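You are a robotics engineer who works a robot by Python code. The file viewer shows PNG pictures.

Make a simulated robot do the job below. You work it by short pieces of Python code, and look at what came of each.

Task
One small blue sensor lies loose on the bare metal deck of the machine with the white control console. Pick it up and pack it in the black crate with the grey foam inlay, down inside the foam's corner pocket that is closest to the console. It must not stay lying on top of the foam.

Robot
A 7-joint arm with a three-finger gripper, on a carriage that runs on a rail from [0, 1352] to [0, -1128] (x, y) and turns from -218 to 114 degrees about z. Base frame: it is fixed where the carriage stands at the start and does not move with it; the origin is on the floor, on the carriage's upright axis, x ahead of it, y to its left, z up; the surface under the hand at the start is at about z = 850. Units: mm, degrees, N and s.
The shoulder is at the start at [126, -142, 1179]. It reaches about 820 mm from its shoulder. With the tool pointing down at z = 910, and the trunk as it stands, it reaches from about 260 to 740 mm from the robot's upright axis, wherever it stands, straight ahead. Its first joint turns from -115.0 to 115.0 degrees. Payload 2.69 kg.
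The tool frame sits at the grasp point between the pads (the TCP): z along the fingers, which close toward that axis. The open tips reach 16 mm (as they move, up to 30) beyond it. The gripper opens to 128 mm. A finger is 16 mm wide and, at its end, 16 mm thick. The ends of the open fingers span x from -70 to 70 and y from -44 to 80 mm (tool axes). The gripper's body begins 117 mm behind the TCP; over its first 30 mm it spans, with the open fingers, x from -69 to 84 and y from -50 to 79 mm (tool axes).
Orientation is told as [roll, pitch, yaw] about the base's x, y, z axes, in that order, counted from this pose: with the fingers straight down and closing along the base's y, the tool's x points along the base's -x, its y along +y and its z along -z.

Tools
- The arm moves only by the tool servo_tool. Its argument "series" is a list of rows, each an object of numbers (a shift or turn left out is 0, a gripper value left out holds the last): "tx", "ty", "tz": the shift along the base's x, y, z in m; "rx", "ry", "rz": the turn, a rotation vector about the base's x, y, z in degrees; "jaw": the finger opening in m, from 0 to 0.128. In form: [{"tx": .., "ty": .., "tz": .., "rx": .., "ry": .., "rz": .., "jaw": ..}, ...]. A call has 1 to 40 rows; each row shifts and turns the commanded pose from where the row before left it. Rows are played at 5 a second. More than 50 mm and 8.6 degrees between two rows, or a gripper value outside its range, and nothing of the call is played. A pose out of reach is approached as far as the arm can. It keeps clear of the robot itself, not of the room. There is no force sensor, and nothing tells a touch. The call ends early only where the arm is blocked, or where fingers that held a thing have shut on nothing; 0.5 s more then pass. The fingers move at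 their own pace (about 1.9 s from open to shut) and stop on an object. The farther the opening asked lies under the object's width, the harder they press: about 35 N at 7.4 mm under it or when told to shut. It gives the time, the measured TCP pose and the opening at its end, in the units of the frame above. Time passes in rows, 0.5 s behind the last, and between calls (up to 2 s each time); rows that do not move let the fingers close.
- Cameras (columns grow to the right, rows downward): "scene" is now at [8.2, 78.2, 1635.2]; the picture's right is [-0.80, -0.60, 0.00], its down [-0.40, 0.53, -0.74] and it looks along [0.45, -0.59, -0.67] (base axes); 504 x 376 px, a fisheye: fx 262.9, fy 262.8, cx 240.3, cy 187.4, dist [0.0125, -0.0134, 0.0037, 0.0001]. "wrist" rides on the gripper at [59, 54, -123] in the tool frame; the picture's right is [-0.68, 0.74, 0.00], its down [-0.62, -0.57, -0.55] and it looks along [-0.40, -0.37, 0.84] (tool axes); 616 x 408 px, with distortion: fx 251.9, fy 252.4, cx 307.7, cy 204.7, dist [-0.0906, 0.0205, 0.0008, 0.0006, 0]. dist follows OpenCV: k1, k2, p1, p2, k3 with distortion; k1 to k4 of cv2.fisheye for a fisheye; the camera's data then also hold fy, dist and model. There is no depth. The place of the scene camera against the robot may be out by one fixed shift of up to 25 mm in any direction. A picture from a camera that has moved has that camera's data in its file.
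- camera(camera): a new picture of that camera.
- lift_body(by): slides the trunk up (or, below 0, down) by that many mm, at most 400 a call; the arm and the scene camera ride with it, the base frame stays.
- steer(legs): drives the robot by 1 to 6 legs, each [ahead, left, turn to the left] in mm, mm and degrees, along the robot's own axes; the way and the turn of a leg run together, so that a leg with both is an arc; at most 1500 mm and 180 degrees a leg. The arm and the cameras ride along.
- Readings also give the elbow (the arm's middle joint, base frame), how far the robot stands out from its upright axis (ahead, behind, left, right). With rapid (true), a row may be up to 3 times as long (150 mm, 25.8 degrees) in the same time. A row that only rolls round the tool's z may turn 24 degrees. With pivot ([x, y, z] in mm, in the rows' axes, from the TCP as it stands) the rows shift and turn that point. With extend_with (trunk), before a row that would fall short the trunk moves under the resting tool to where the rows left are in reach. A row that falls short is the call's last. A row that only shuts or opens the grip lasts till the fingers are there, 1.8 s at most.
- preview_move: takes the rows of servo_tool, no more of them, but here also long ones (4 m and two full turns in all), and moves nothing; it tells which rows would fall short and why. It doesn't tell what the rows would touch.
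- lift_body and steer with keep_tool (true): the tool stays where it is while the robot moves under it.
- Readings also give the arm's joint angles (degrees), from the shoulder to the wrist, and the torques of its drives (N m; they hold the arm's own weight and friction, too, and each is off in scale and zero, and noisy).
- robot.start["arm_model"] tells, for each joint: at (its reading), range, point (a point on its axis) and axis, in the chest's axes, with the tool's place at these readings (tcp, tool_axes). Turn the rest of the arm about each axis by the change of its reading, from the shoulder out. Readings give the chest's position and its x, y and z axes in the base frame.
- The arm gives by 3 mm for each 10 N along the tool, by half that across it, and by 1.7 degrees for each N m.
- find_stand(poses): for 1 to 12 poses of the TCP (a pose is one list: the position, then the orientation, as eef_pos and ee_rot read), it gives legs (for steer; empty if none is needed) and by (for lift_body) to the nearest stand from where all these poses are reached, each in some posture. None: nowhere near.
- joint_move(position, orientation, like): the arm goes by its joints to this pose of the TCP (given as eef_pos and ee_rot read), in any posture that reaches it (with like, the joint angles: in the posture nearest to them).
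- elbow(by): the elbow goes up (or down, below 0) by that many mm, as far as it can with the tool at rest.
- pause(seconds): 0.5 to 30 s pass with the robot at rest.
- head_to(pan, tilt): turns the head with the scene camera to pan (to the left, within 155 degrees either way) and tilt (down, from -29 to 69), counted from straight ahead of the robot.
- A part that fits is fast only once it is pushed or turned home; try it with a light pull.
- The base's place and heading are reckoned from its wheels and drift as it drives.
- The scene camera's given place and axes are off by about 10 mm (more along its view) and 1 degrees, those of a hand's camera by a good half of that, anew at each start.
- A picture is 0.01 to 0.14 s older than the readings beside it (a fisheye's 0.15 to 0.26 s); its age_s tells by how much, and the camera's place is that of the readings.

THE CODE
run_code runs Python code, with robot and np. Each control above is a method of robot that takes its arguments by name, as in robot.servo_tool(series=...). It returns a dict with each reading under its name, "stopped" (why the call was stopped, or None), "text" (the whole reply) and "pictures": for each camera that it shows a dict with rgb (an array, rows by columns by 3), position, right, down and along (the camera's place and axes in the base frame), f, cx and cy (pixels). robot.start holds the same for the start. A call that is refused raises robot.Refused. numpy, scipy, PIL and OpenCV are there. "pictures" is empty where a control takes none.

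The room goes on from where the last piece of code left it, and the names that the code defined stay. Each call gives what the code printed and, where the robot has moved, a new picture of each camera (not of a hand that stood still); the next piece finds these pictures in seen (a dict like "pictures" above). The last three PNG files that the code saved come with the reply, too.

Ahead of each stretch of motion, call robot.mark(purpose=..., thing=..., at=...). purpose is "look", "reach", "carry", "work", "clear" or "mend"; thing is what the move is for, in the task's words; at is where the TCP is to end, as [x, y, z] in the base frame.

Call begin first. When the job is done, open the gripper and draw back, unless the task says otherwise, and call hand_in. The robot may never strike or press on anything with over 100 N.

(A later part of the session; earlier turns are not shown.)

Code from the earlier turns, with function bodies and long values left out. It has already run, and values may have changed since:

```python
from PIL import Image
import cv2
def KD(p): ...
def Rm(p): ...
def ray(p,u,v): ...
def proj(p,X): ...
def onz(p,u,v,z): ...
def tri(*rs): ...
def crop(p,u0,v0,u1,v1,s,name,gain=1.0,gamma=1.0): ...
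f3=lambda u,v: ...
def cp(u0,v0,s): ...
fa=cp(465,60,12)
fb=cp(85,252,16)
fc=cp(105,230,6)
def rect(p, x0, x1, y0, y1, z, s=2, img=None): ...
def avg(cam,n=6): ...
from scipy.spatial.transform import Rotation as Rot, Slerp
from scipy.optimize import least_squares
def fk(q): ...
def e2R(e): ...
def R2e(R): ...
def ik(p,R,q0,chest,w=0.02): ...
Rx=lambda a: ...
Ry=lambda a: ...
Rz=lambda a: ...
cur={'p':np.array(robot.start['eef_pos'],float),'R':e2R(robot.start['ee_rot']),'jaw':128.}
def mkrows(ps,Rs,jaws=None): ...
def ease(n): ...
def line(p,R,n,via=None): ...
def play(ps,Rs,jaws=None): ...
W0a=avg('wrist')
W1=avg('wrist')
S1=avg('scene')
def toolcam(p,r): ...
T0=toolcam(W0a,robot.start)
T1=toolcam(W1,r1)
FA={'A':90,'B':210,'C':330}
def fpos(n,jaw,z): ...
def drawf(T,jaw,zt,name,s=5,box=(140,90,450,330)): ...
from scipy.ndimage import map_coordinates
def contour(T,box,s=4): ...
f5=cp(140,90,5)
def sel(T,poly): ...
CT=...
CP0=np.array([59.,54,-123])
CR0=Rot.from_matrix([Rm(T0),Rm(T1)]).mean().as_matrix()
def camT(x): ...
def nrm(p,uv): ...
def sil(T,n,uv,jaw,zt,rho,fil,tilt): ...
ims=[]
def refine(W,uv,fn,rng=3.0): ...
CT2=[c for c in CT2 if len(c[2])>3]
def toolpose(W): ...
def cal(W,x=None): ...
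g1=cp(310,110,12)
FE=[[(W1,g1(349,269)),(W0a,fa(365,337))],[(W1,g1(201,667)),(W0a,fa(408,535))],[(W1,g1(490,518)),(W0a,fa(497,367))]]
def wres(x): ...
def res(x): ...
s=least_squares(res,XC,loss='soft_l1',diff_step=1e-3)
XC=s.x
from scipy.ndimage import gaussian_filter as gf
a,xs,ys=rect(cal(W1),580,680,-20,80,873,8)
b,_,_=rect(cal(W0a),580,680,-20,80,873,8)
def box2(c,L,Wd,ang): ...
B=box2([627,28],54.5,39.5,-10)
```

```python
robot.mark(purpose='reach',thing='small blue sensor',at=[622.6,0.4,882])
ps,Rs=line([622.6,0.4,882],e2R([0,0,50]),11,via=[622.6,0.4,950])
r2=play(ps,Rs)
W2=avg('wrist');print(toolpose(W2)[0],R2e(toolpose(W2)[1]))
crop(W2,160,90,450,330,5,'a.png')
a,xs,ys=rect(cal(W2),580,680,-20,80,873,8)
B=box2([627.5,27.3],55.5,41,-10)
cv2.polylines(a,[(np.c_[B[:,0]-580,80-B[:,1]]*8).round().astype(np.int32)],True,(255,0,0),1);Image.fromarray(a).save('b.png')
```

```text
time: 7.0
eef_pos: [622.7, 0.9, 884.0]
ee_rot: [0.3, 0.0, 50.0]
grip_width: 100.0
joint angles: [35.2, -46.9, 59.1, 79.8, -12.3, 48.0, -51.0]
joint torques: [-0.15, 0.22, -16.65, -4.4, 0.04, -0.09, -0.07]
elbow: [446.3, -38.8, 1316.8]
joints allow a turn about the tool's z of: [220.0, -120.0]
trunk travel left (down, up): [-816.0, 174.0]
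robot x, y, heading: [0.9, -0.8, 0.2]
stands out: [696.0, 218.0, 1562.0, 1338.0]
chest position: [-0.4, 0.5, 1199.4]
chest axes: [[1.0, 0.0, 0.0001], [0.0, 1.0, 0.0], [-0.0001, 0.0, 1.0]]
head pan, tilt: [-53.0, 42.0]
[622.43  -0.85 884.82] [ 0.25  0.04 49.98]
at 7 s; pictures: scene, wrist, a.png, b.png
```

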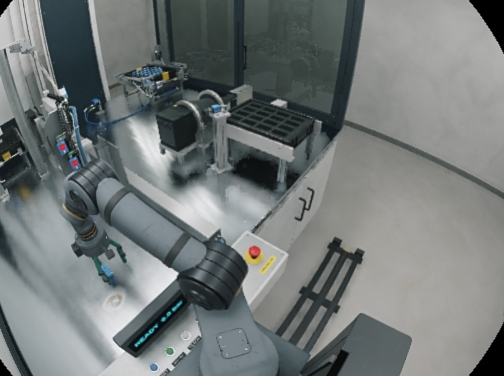

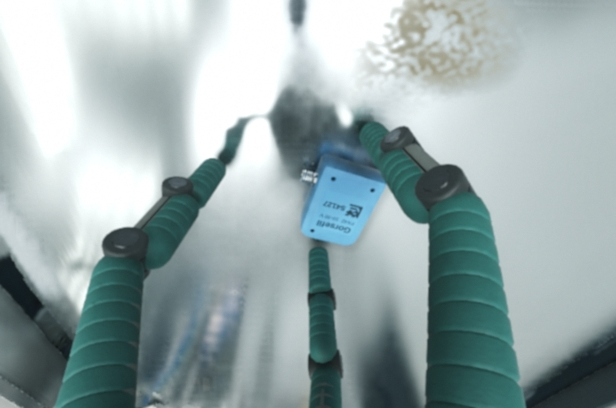

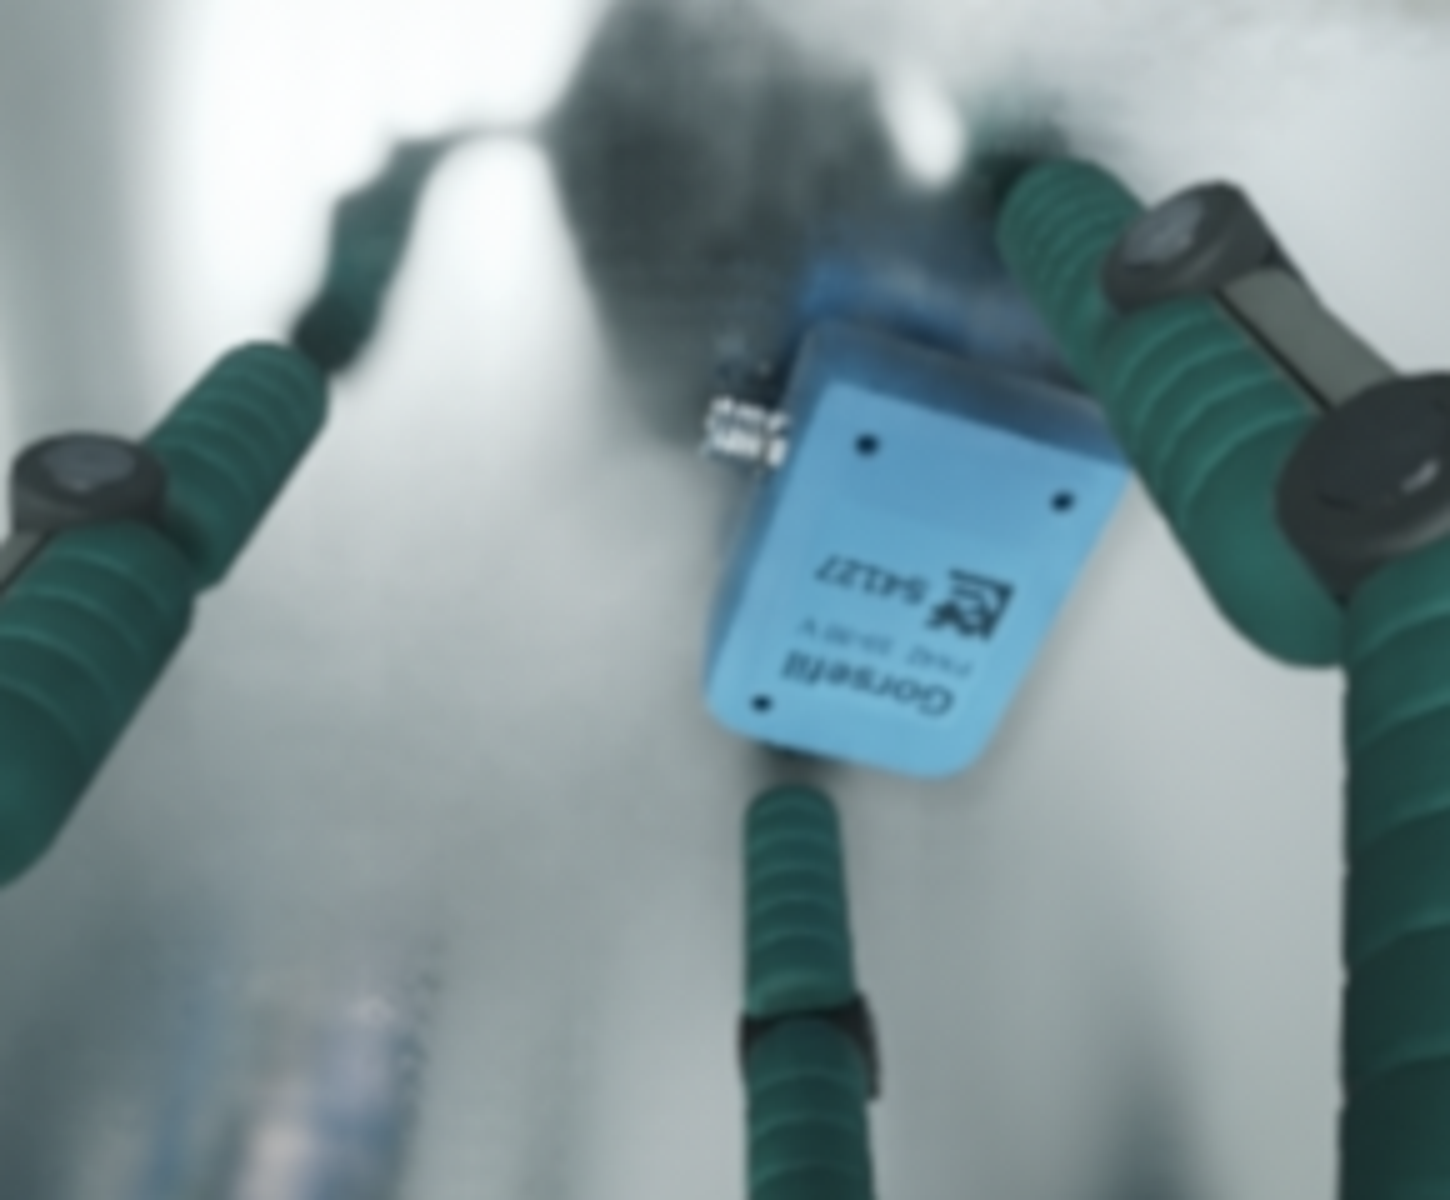

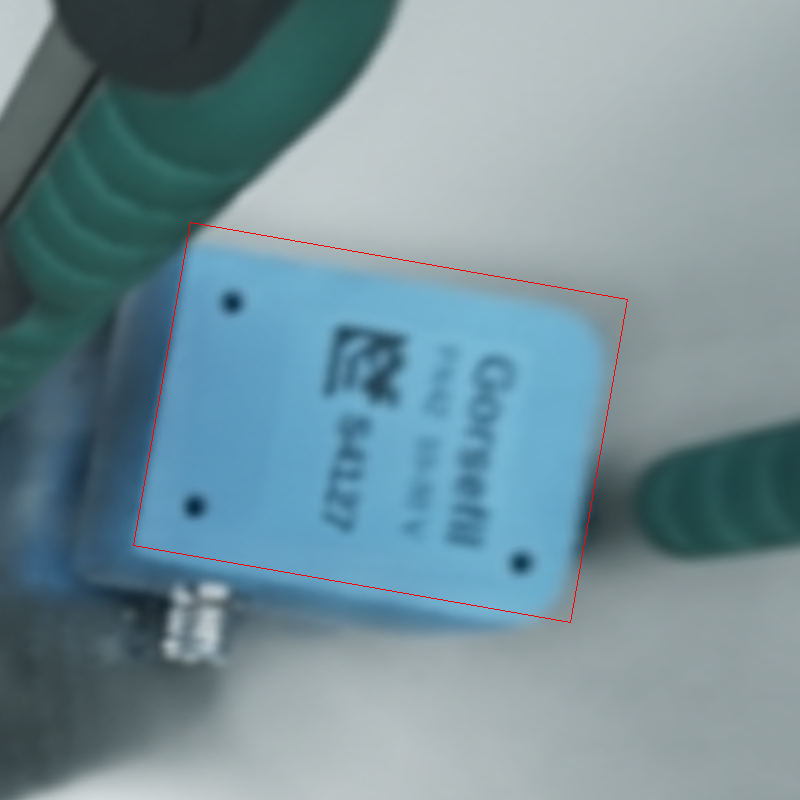

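```python
r3=play([cur['p']]*2,[cur['R']]*2,[57.,None])
W3=avg('wrist');print(toolpose(W3)[0],R2e(toolpose(W3)[1]))
crop(W3,160,90,450,330,5,'a.png')
```

```text
time: 8.3
eef_pos: [622.8, 1.0, 883.9]
ee_rot: [0.3, 0.0, 50.0]
grip_width: 66.5
joint angles: [35.2, -46.9, 59.1, 79.8, -12.3, 48.0, -51.0]
joint torques: [0.02, 0.29, -16.96, -4.29, -0.07, 0.01, -0.06]
elbow: [446.3, -38.8, 1316.8]
joints allow a turn about the tool's z of: [220.0, -120.0]
trunk travel left (down, up): [-816.0, 174.0]
robot x, y, heading: [0.9, -0.8, 0.2]
stands out: [693.0, 219.0, 1562.0, 1338.0]
chest position: [-0.3, 0.5, 1199.4]
chest axes: [[1.0, 0.0, 0.0], [0.0, 1.0, 0.0], [0.0, 0.0, 1.0]]
head pan, tilt: [-53.0, 42.0]
[622.55  -0.73 884.74] [ 0.25  0.02 49.99]
at 8 s; pictures: scene, wrist, a.png
```

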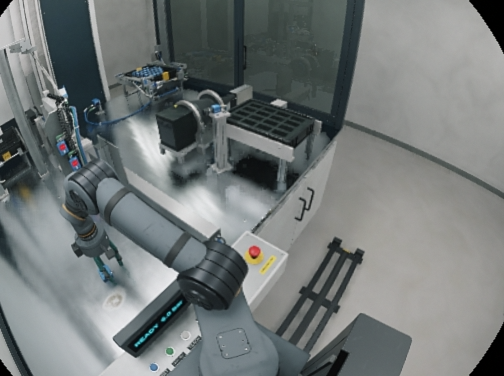

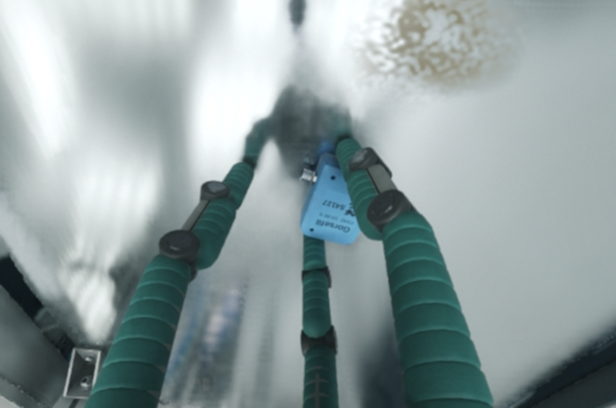

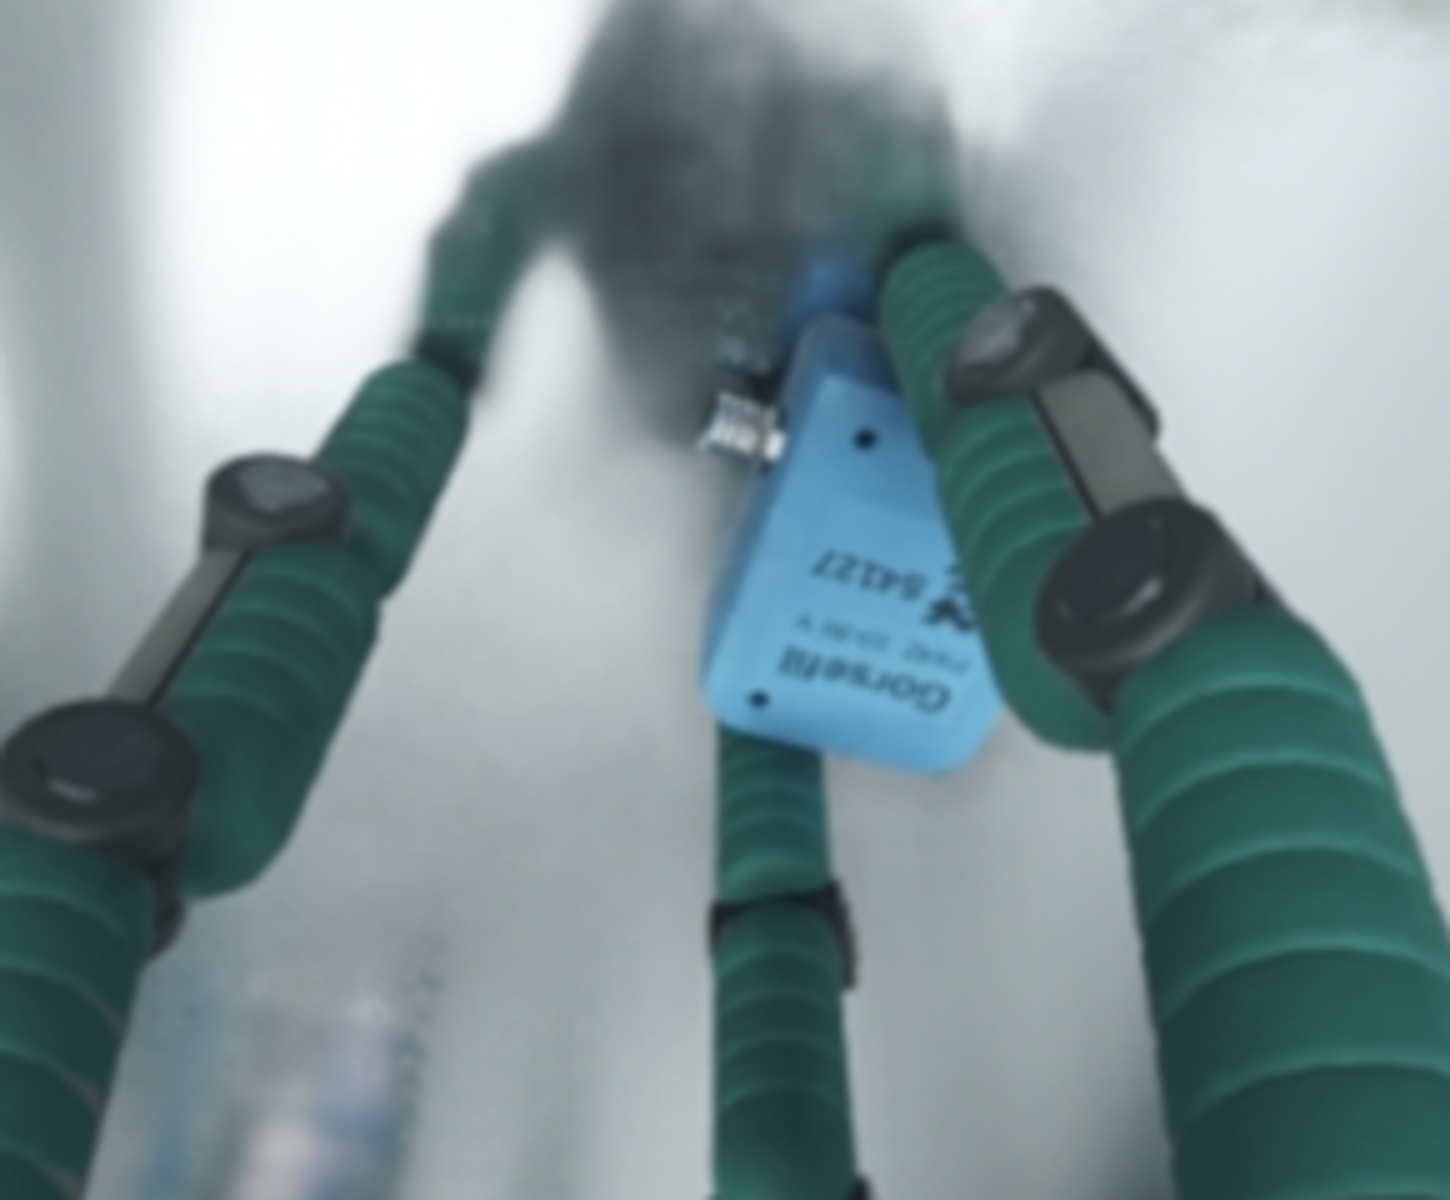

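```python
g2=cp(160,90,5);gs=cp(205,80,8)
FE[0].append((W2,g2(866,444)));FE[1].append((W2,g2(762,704)));FE[2].append((W2,g2(971,604)))
s=least_squares(res,XC,loss='soft_l1',diff_step=1e-3);XC=s.x;print(XC)
for f in FE: print(tri(*[ray(cal(W),*uv) for W,uv in f]))
C0=cal(W0a)
# scene/wrist pairs
pairs={'qr':(fb(283,340),fa(497,367),873),'screw':(f3(576,817),f3(1097,231),850),'screw2':(f3(734,660),f3(815,487),850),'stain':(f3(342,902),f3(1485,118),850),
'estop':(f3(764,750),f3(791,251),None),'cs1':(f3(845,763),f3(664,232),None),'cs2':(f3(742,706),f3(813,378),None),'ybox':(f3(526,318),f3(1067,1109),None),
'pscrew':(gs(597,545),fc(545,250),None),'p11':(gs(597,422),fc(519,419),None),'p14':(gs(738,312),fc(328,566),None),'p44':(gs(405,205),fc(735,760),None),'p31':(gs(352,338),fc(817,577),None),'pcorner':(gs(712,545),fc(390,218),None),'postscrew':(gs(100,284),fc(1120,686),None)}
def scal(S,y):
    q=dict(S);R=Rot.from_rotvec(np.radians(y[3:6])).as_matrix()@Rm(S);q['position']=S['position']+y[:3];q['right'],q['down'],q['along']=R.T;return q
def sres(y):
    S=scal(S1,y);o=[]
    for a,b,z in pairs.values():
        X=tri(ray(S,*a),ray(C0,*b))[0] if z is None else onz(C0,*b,z)
        o+=[(proj(S,X)[0]-a)/.5,(proj(C0,X)[0]-b)/.5]
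    return np.r_[np.concatenate(o),y[:3]/15,y[3:]/1]
s=least_squares(sres,np.zeros(6),loss='soft_l1');YS=s.x;print(YS)
for k,(a,b,z) in pairs.items(): print(k,tri(ray(scal(S1,YS),*a),ray(C0,*b)))
print('leg',onz(C0,*f3(640,655),850))
```

```text
[ 0.97  7.81  1.25  0.23 -0.23  0.18 23.97  7.87  2.22  1.09  1.39]
(array([607.52,  18.32, 866.61]), [0.4, 0.0, 0.5])
(array([648.7 ,  10.87, 867.89]), [0.7, 0.7, 0.7])
(array([630.79,  37.26, 864.9 ]), [0.3, 0.1, 0.3])
[ -7.29  -5.33 -17.67  -0.96  -0.54  -0.19]
qr (array([625.49,  33.17, 873.11]), [0.3, 0.3])
screw (array([ 399.53, -190.2 ,  852.01]), [0.3, 0.3])
screw2 (array([ 399.32, -488.82,  853.66]), [0.3, 0.3])
stain (array([523.78,  65.97, 846.8 ]), [0.9, 0.9])
estop (array([ 258.77, -348.49,  927.48]), [0.2, 0.2])
cs1 (array([ 189.  , -410.3 ,  889.33]), [0.1, 0.1])
cs2 (array([ 330.29, -410.21,  888.15]), [0.6, 0.6])
ybox (array([1008.54, -717.81, 1097.51]), [0.5, 0.5])
pscrew (array([ 429.21, -775.47, 1028.34]), [0.4, 0.4])
p11 (array([ 467.68, -836.07, 1062.78]), [0.1, 0.1])
p14 (array([  465.7 , -1005.52,  1068.14]), [0.0, 0.0])
p44 (array([ 701.98, -994.13, 1076.08]), [0.1, 0.1])
p31 (array([ 624.39, -825.17, 1069.21]), [0.1, 0.1])
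pcorner (array([ 369.28, -787.34, 1045.64]), [0.4, 0.4])
postscrew (array([ 748.89, -748.79, 1098.36]), [0.7, 0.7])
leg [ 402.38 -753.98  850.  ]
at 8 s; pictures: none, as the robot has not moved
```

```python
Rpick=e2R([0,0,50]);Rpl=Rx(-72)@Rz(10)@Rpick;print(R2e(Rpl))
def bez(P,s):
    P=[np.array(p,float) for p in P];out=[]
    for t in s:
        Q=P
        while len(Q)>1:Q=[(1-t)*a+t*b for a,b in zip(Q,Q[1:])]
        out.append(Q[0])
    return out
n=24;sg=ease(n)
ps=bez([cur['p'],cur['p']+[0,0,150],[540,-80,1170],[480,-240,1185]],sg)
u=np.clip((np.arange(1,n+1)-5)/(n-5),0,1);u=3*u**2-2*u**3
Rs=list(Slerp([0,1],Rot.from_matrix([Rpick,Rpl]))(u).as_matrix())
rows=mkrows(ps,Rs);print(max(np.linalg.norm([r['tx'],r['ty'],r['tz']]) for r in rows),max(np.linalg.norm([r['rx'],r['ry'],r['rz']]) for r in rows))
print(robot.preview_move(series=mkrows(ps+[np.array([465,-500,1160.]),np.array([465,-510,1095.])],Rs+[Rpl,Rpl]))['text'])
q=np.array(r3['joint angles'])
for p,R in list(zip(ps+[np.array([465,-500,1160.]),np.array([465,-510,1095.])],Rs+[Rpl,Rpl]))[1::3]:
    q,e=ik(p,R,q,np.array([0,0,1199.4]));print(p.round(),q.round(),round(e,1),(fk(q)[2][[1,3,5]]+[0,0,1199]).round().tolist())
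```

```text
[-56.98  55.45  28.16]
0.027644705207145407 5.726131542008796
every row is in reach
[623.   0. 891.] [ 35. -47.  58.  80. -13.  49. -51.] 0.0 [[188.0, -91.0, 1179.0], [445.0, -37.0, 1321.0], [622.0, 0.0, 1170.0]]
[620.  -3. 932.] [ 36. -47.  52.  82. -14.  54. -53.] 0.0 [[188.0, -91.0, 1179.0], [431.0, -41.0, 1348.0], [620.0, -3.0, 1211.0]]
[608. -16. 994.] [ 34. -47.  43.  83. -23.  64. -52.] 0.0 [[190.0, -88.0, 1179.0], [407.0, -39.0, 1384.0], [610.0, 8.0, 1273.0]]
[ 584.  -46. 1063.] [ 30. -47.  34.  86. -40.  79. -50.] 0.0 [[195.0, -80.0, 1179.0], [379.0, -26.0, 1416.0], [590.0, 36.0, 1330.0]]
[ 552.  -93. 1122.] [ 28. -48.  27.  92. -59.  93. -50.] 0.0 [[199.0, -73.0, 1179.0], [352.0, -17.0, 1438.0], [560.0, 60.0, 1356.0]]
[ 519. -151. 1161.] [ 29. -51.  23. 102. -75. 100. -47.] 0.0 [[198.0, -75.0, 1179.0], [332.0, -19.0, 1449.0], [526.0, 63.0, 1341.0]]
[ 494. -206. 1180.] [ 32. -55.  23. 114. -88. 103. -40.] 0.0 [[193.0, -83.0, 1179.0], [327.0, -27.0, 1449.0], [497.0, 45.0, 1303.0]]
[ 481. -238. 1185.] [ 35. -57.  25. 120. -95. 105. -35.] 0.0 [[189.0, -90.0, 1179.0], [331.0, -33.0, 1445.0], [481.0, 28.0, 1274.0]]
[ 465. -510. 1095.] [  63.  -46.   44.  113. -121.   79.  -17.] 0.0 [[131.0, -140.0, 1179.0], [346.0, -207.0, 1381.0], [465.0, -244.0, 1181.0]]
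at 8 s; pictures: scene, wrist
```

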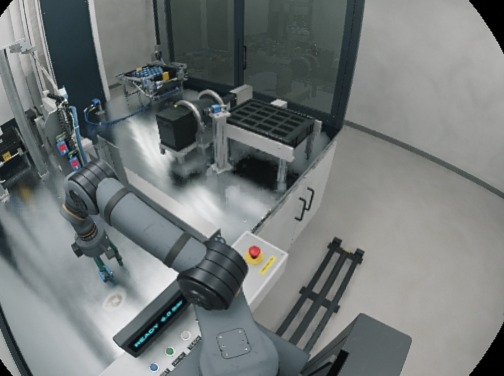

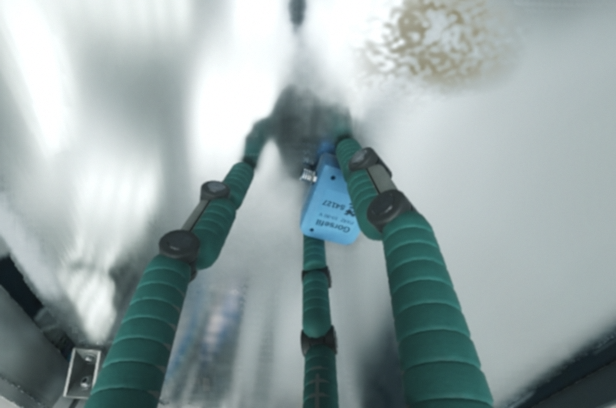

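```python
ps=bez([cur['p'],cur['p']+[0,0,150],[540,-110,1170],[480,-320,1185]],sg)
robot.mark(purpose='carry',thing='small blue sensor',at=[480,-320,1185])
r4=play(ps,Rs)
W4=avg('wrist');S4=avg('scene');print(toolpose(W4)[0],R2e(toolpose(W4)[1]))
crop(W4,160,90,450,330,5,'a.png');crop(S4,0,0,504,376,3,'b.png')
```

```text
time: 13.6
eef_pos: [480.6, -319.3, 1185.5]
ee_rot: [-56.8, 55.4, 28.1]
grip_width: 66.5
joint angles: [42.6, -52.4, 24.4, 121.7, -100.9, 96.5, -33.2]
joint torques: [0.09, -0.07, -11.4, -3.54, -1.15, 0.59, -0.05]
elbow: [324.7, -81.5, 1448.3]
joints allow a turn about the tool's z of: [230.0, -140.0]
trunk travel left (down, up): [-816.0, 174.0]
robot x, y, heading: [0.9, -0.8, 0.2]
stands out: [549.0, 219.0, 1562.0, 1338.0]
chest position: [0.9, 0.6, 1198.8]
chest axes: [[1.0, 0.0, -0.0001], [0.0, 1.0, 0.0], [0.0001, 0.0, 1.0]]
head pan, tilt: [-53.0, 42.0]
[ 478.87 -320.36 1186.98] [-56.89  55.36  27.84]
at 14 s; pictures: scene, wrist, a.png, b.png
```

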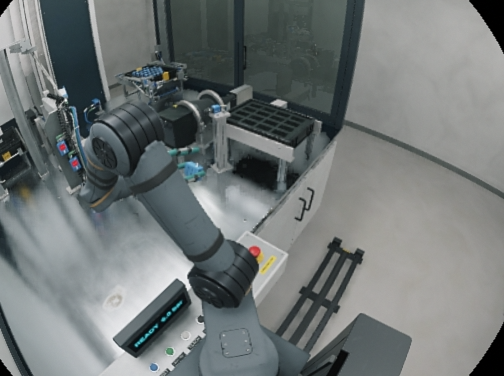

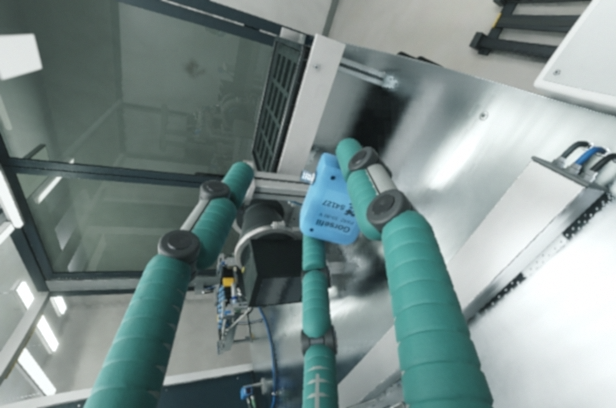

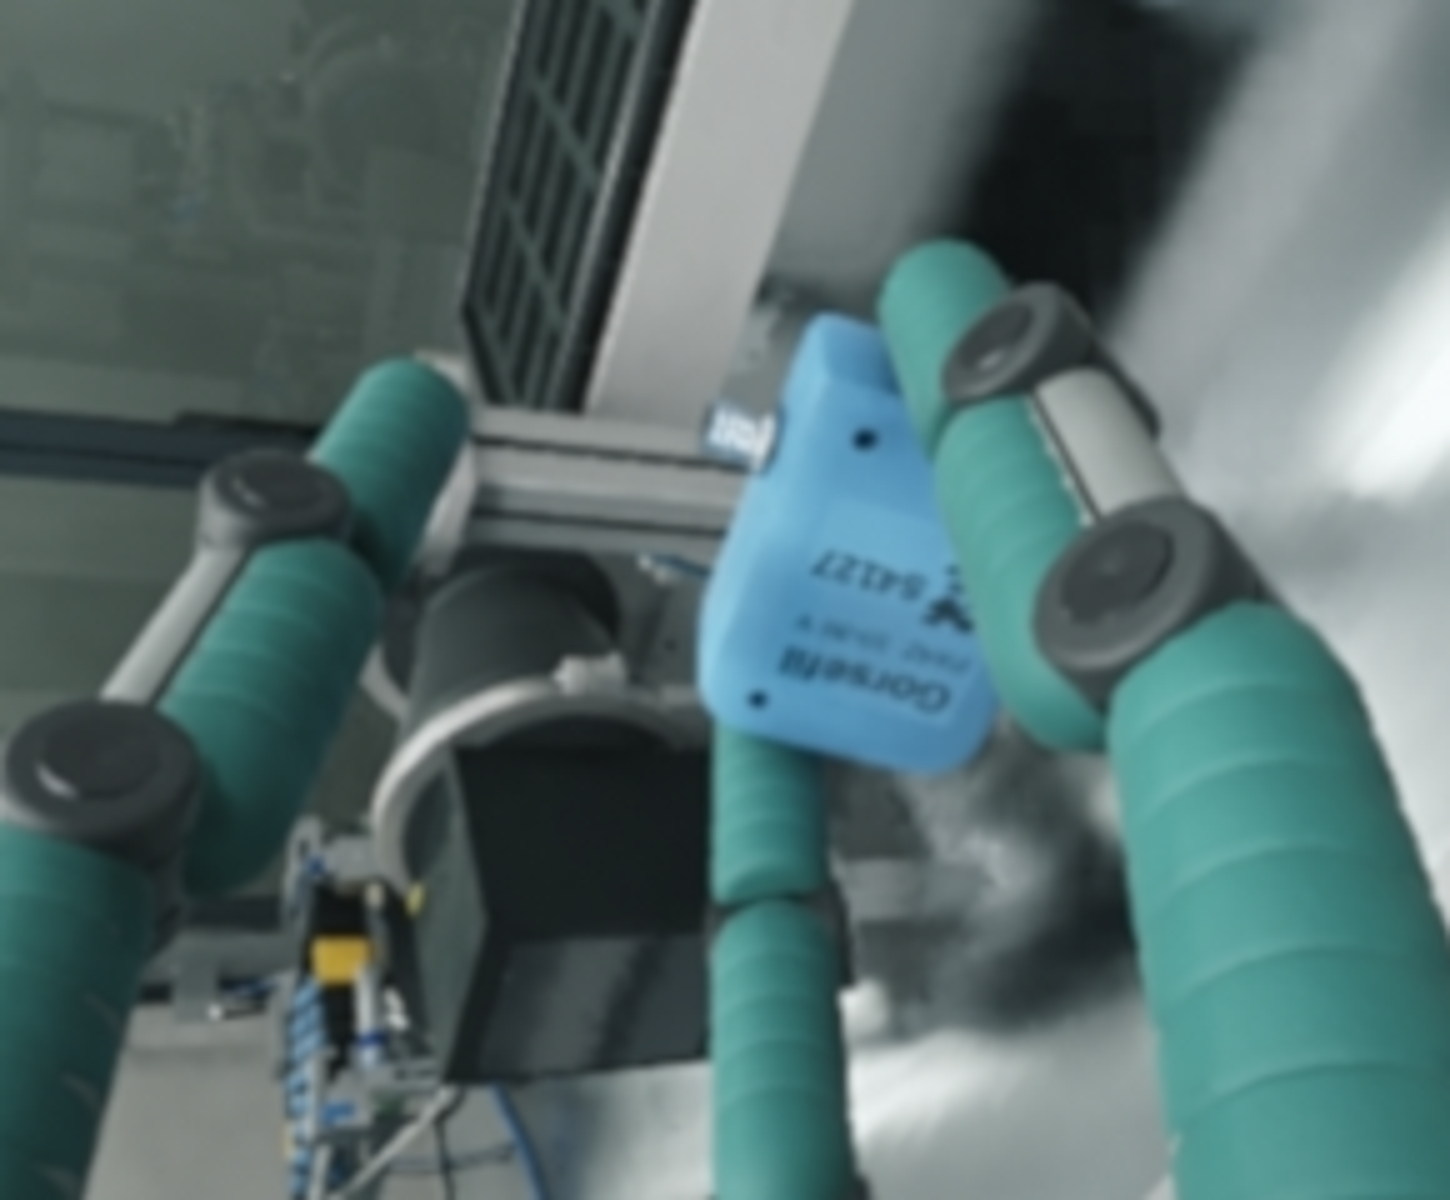

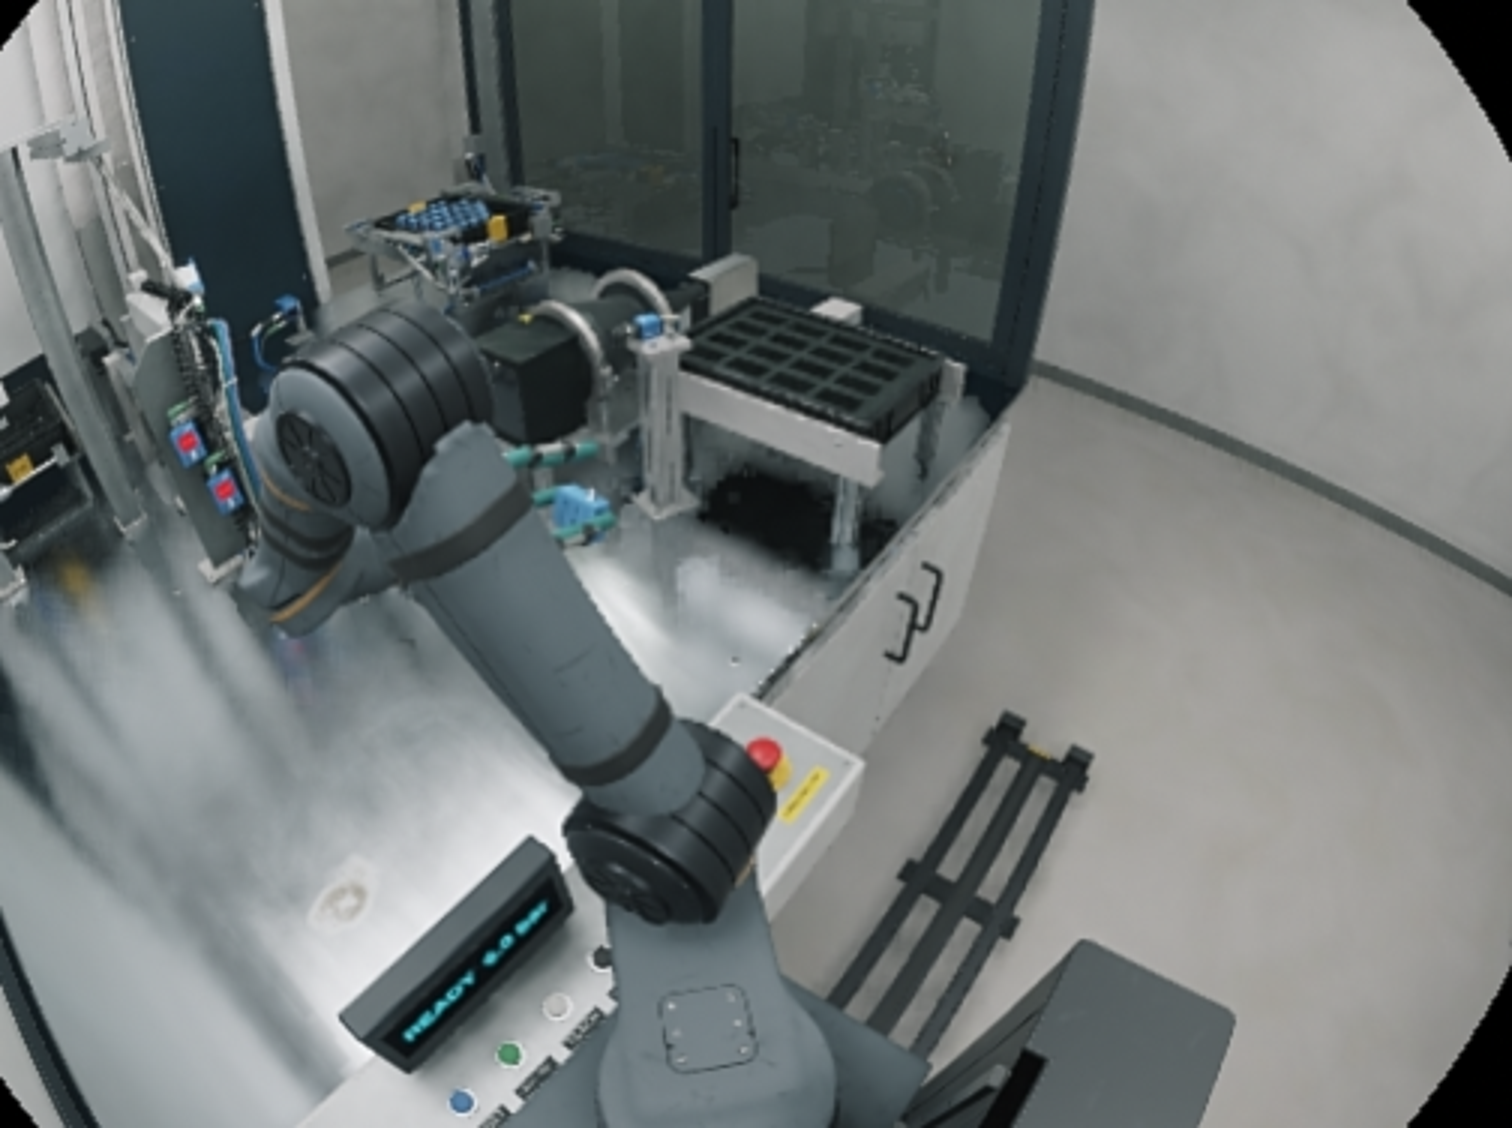

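```python
robot.mark(purpose='carry',thing='small blue sensor',at=[480,-580,1185])
r5=robot.steer(legs=[[0,-260,0]]);print(r5['text'])
W5=avg('wrist');S5=avg('scene');print(toolpose(W5)[0],R2e(toolpose(W5)[1]))
crop(W5,0,0,616,408,3,'a.png',1.1,0.7)
ims=[rect(cal(W),350,850,-1120,-740,1065,1.6)[0] for W in(W0a,W4,W5)]+[rect(scal(S5,YS),350,850,-1120,-740,1065,1.6)[0]]
Image.fromarray(np.clip(np.vstack([np.hstack(ims[:2]),np.hstack(ims[2:])])*1.8,0,255).astype(np.uint8)).save('b.png')
```

```text
time: 15.3
eef_pos: [479.6, -585.7, 1185.1]
ee_rot: [-56.4, 55.3, 28.4]
grip_width: 66.5
joint angles: [42.6, -52.3, 24.3, 121.6, -100.8, 96.4, -33.2]
joint torques: [-1.41, -0.26, -10.7, -3.71, -1.11, 0.72, -0.09]
elbow: [327.9, -344.3, 1447.9]
trunk travel left (down, up): [-817.0, 173.0]
robot x, y, heading: [-3.5, -261.7, -0.0]
stands out: [549.0, 219.0, 1826.0, 1074.0]
chest position: [-0.6, -265.3, 1199.5]
chest axes: [[1.0, -0.0001, 0.0], [0.0001, 1.0, 0.0022], [0.0, -0.0022, 1.0]]
head pan, tilt: [-53.0, 42.0]
[ 478.66 -586.82 1184.21] [-56.44  55.29  28.18]
at 15 s; pictures: scene, wrist, a.png, b.png
```

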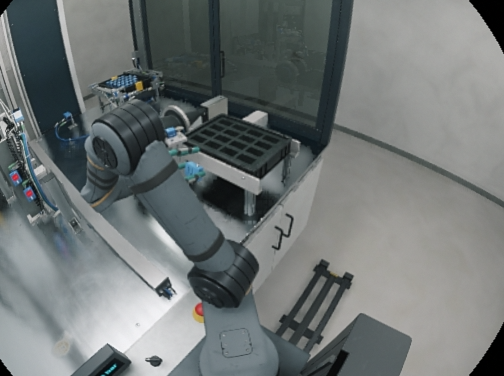

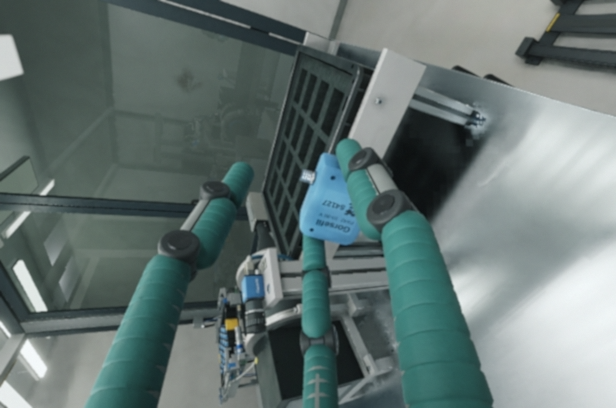

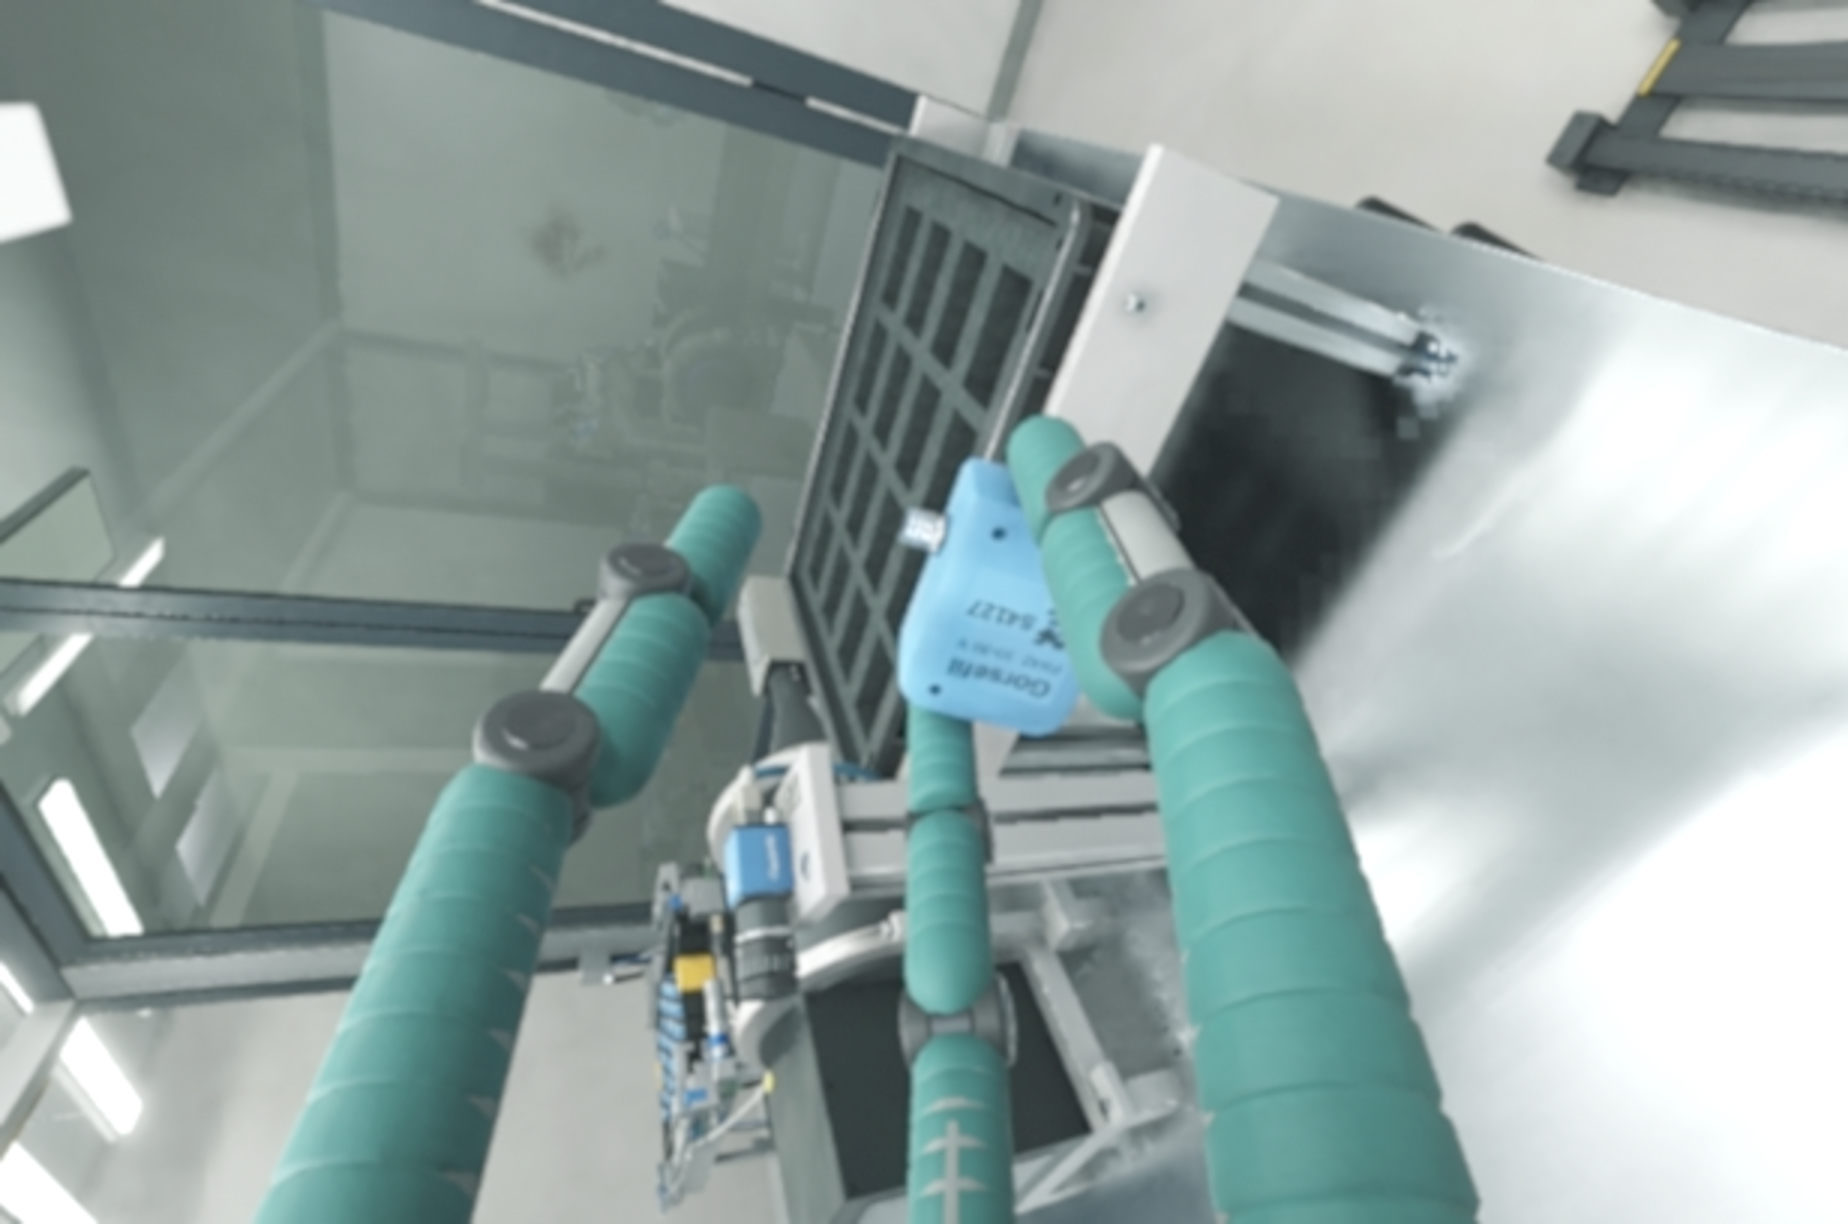

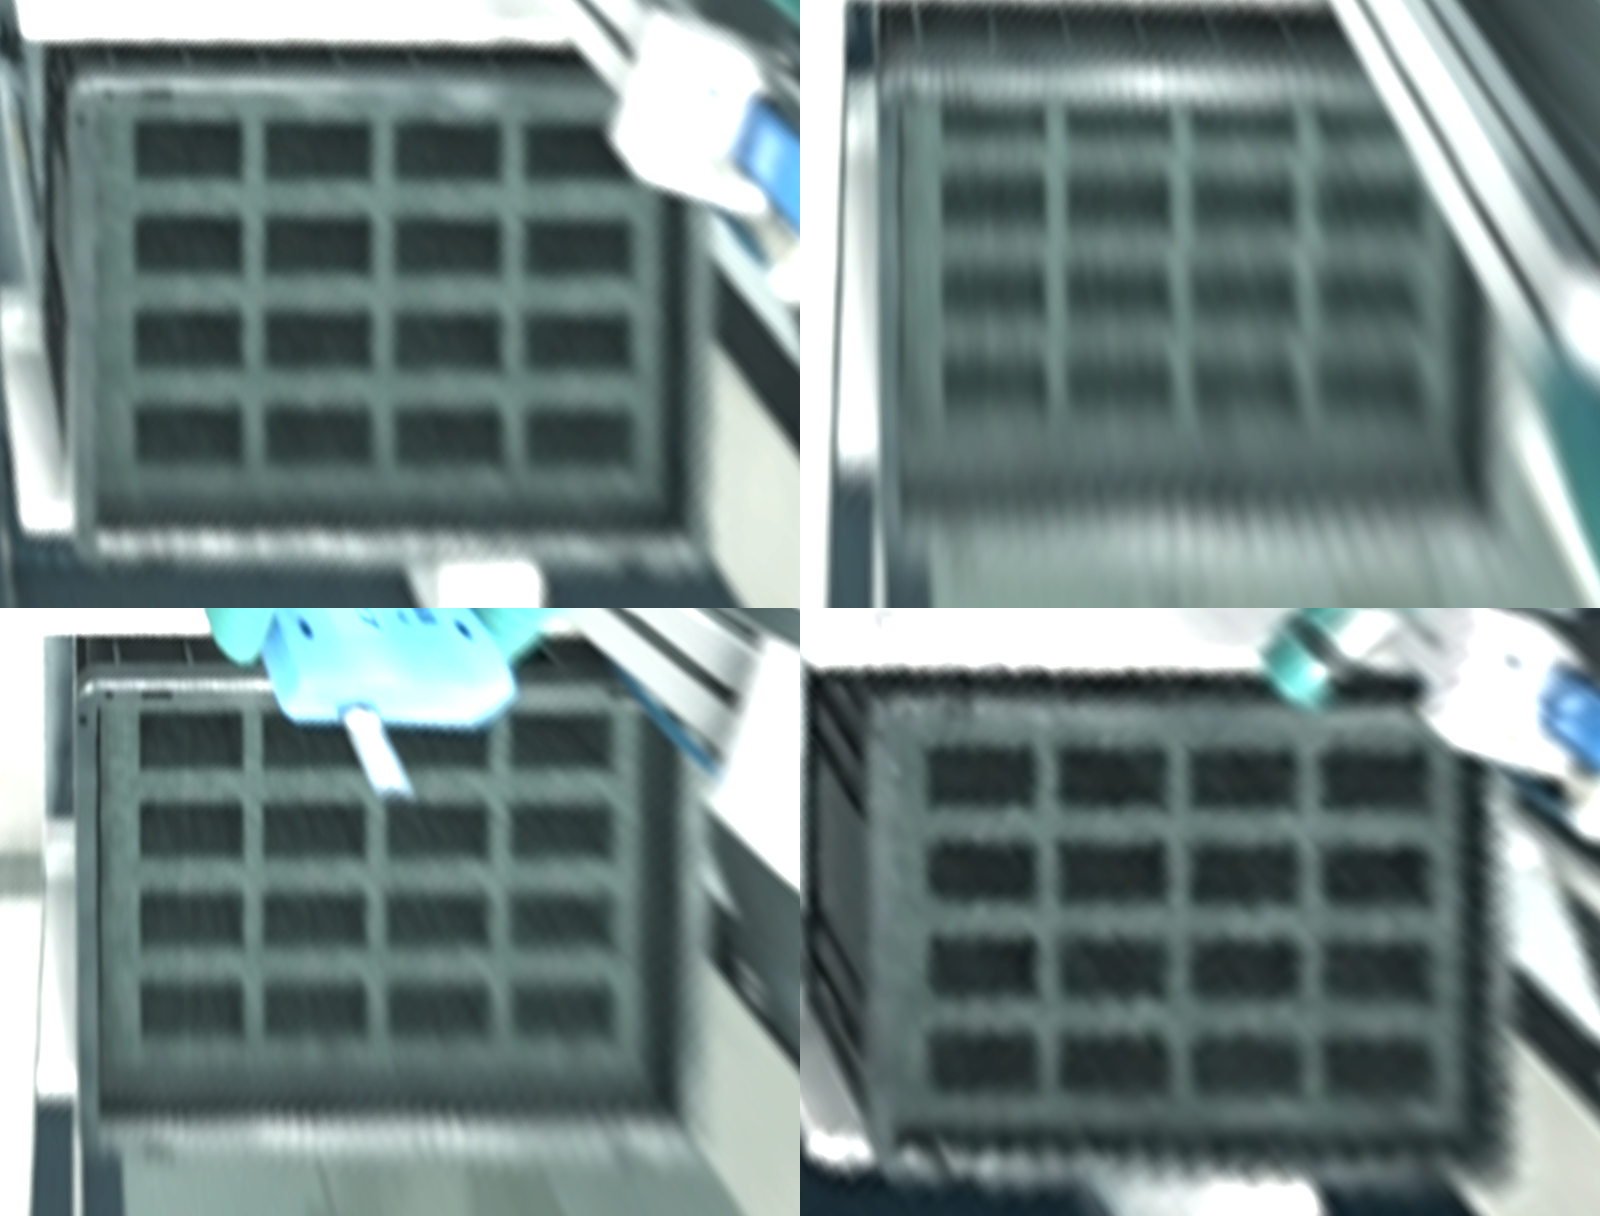

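```python
W5=avg('wrist');print(toolpose(W5)[0],R2e(toolpose(W5)[1]))
def tile(Ws,z,box=(380,640,-960,-780),s=3,name='a.png',g=2.0):
    ims=[]
    for W in Ws:
        a=np.clip(rect(W,*box,z,s)[0]*g,0,255).astype(np.uint8)
        for x in range(int(np.ceil(box[0]/20)*20),box[1],20):
            for y in range(int(np.ceil(box[2]/20)*20),box[3],20): cv2.circle(a,(int((x-box[0])*s),int((box[3]-y)*s)),2 if x%100==0 and y%100==0 else 1,(255,0,0),-1)
        ims.append(a)
    if len(ims)%2: ims.append(ims[0]*0)
    Image.fromarray(np.vstack([np.hstack(ims[i:i+2]) for i in range(0,len(ims),2)])).save(name)
tile([cal(W0a),cal(W4),cal(W5),scal(S5,YS)],1050)
crop(W5,290,35,400,160,10,'b.png',1.5,0.7);crop(W0a,150,255,230,325,12,'c.png',1.5,0.7)
```

```text
[ 478.66 -586.82 1184.21] [-56.44  55.29  28.18]
at 15 s; pictures: a.png, b.png, c.png
```

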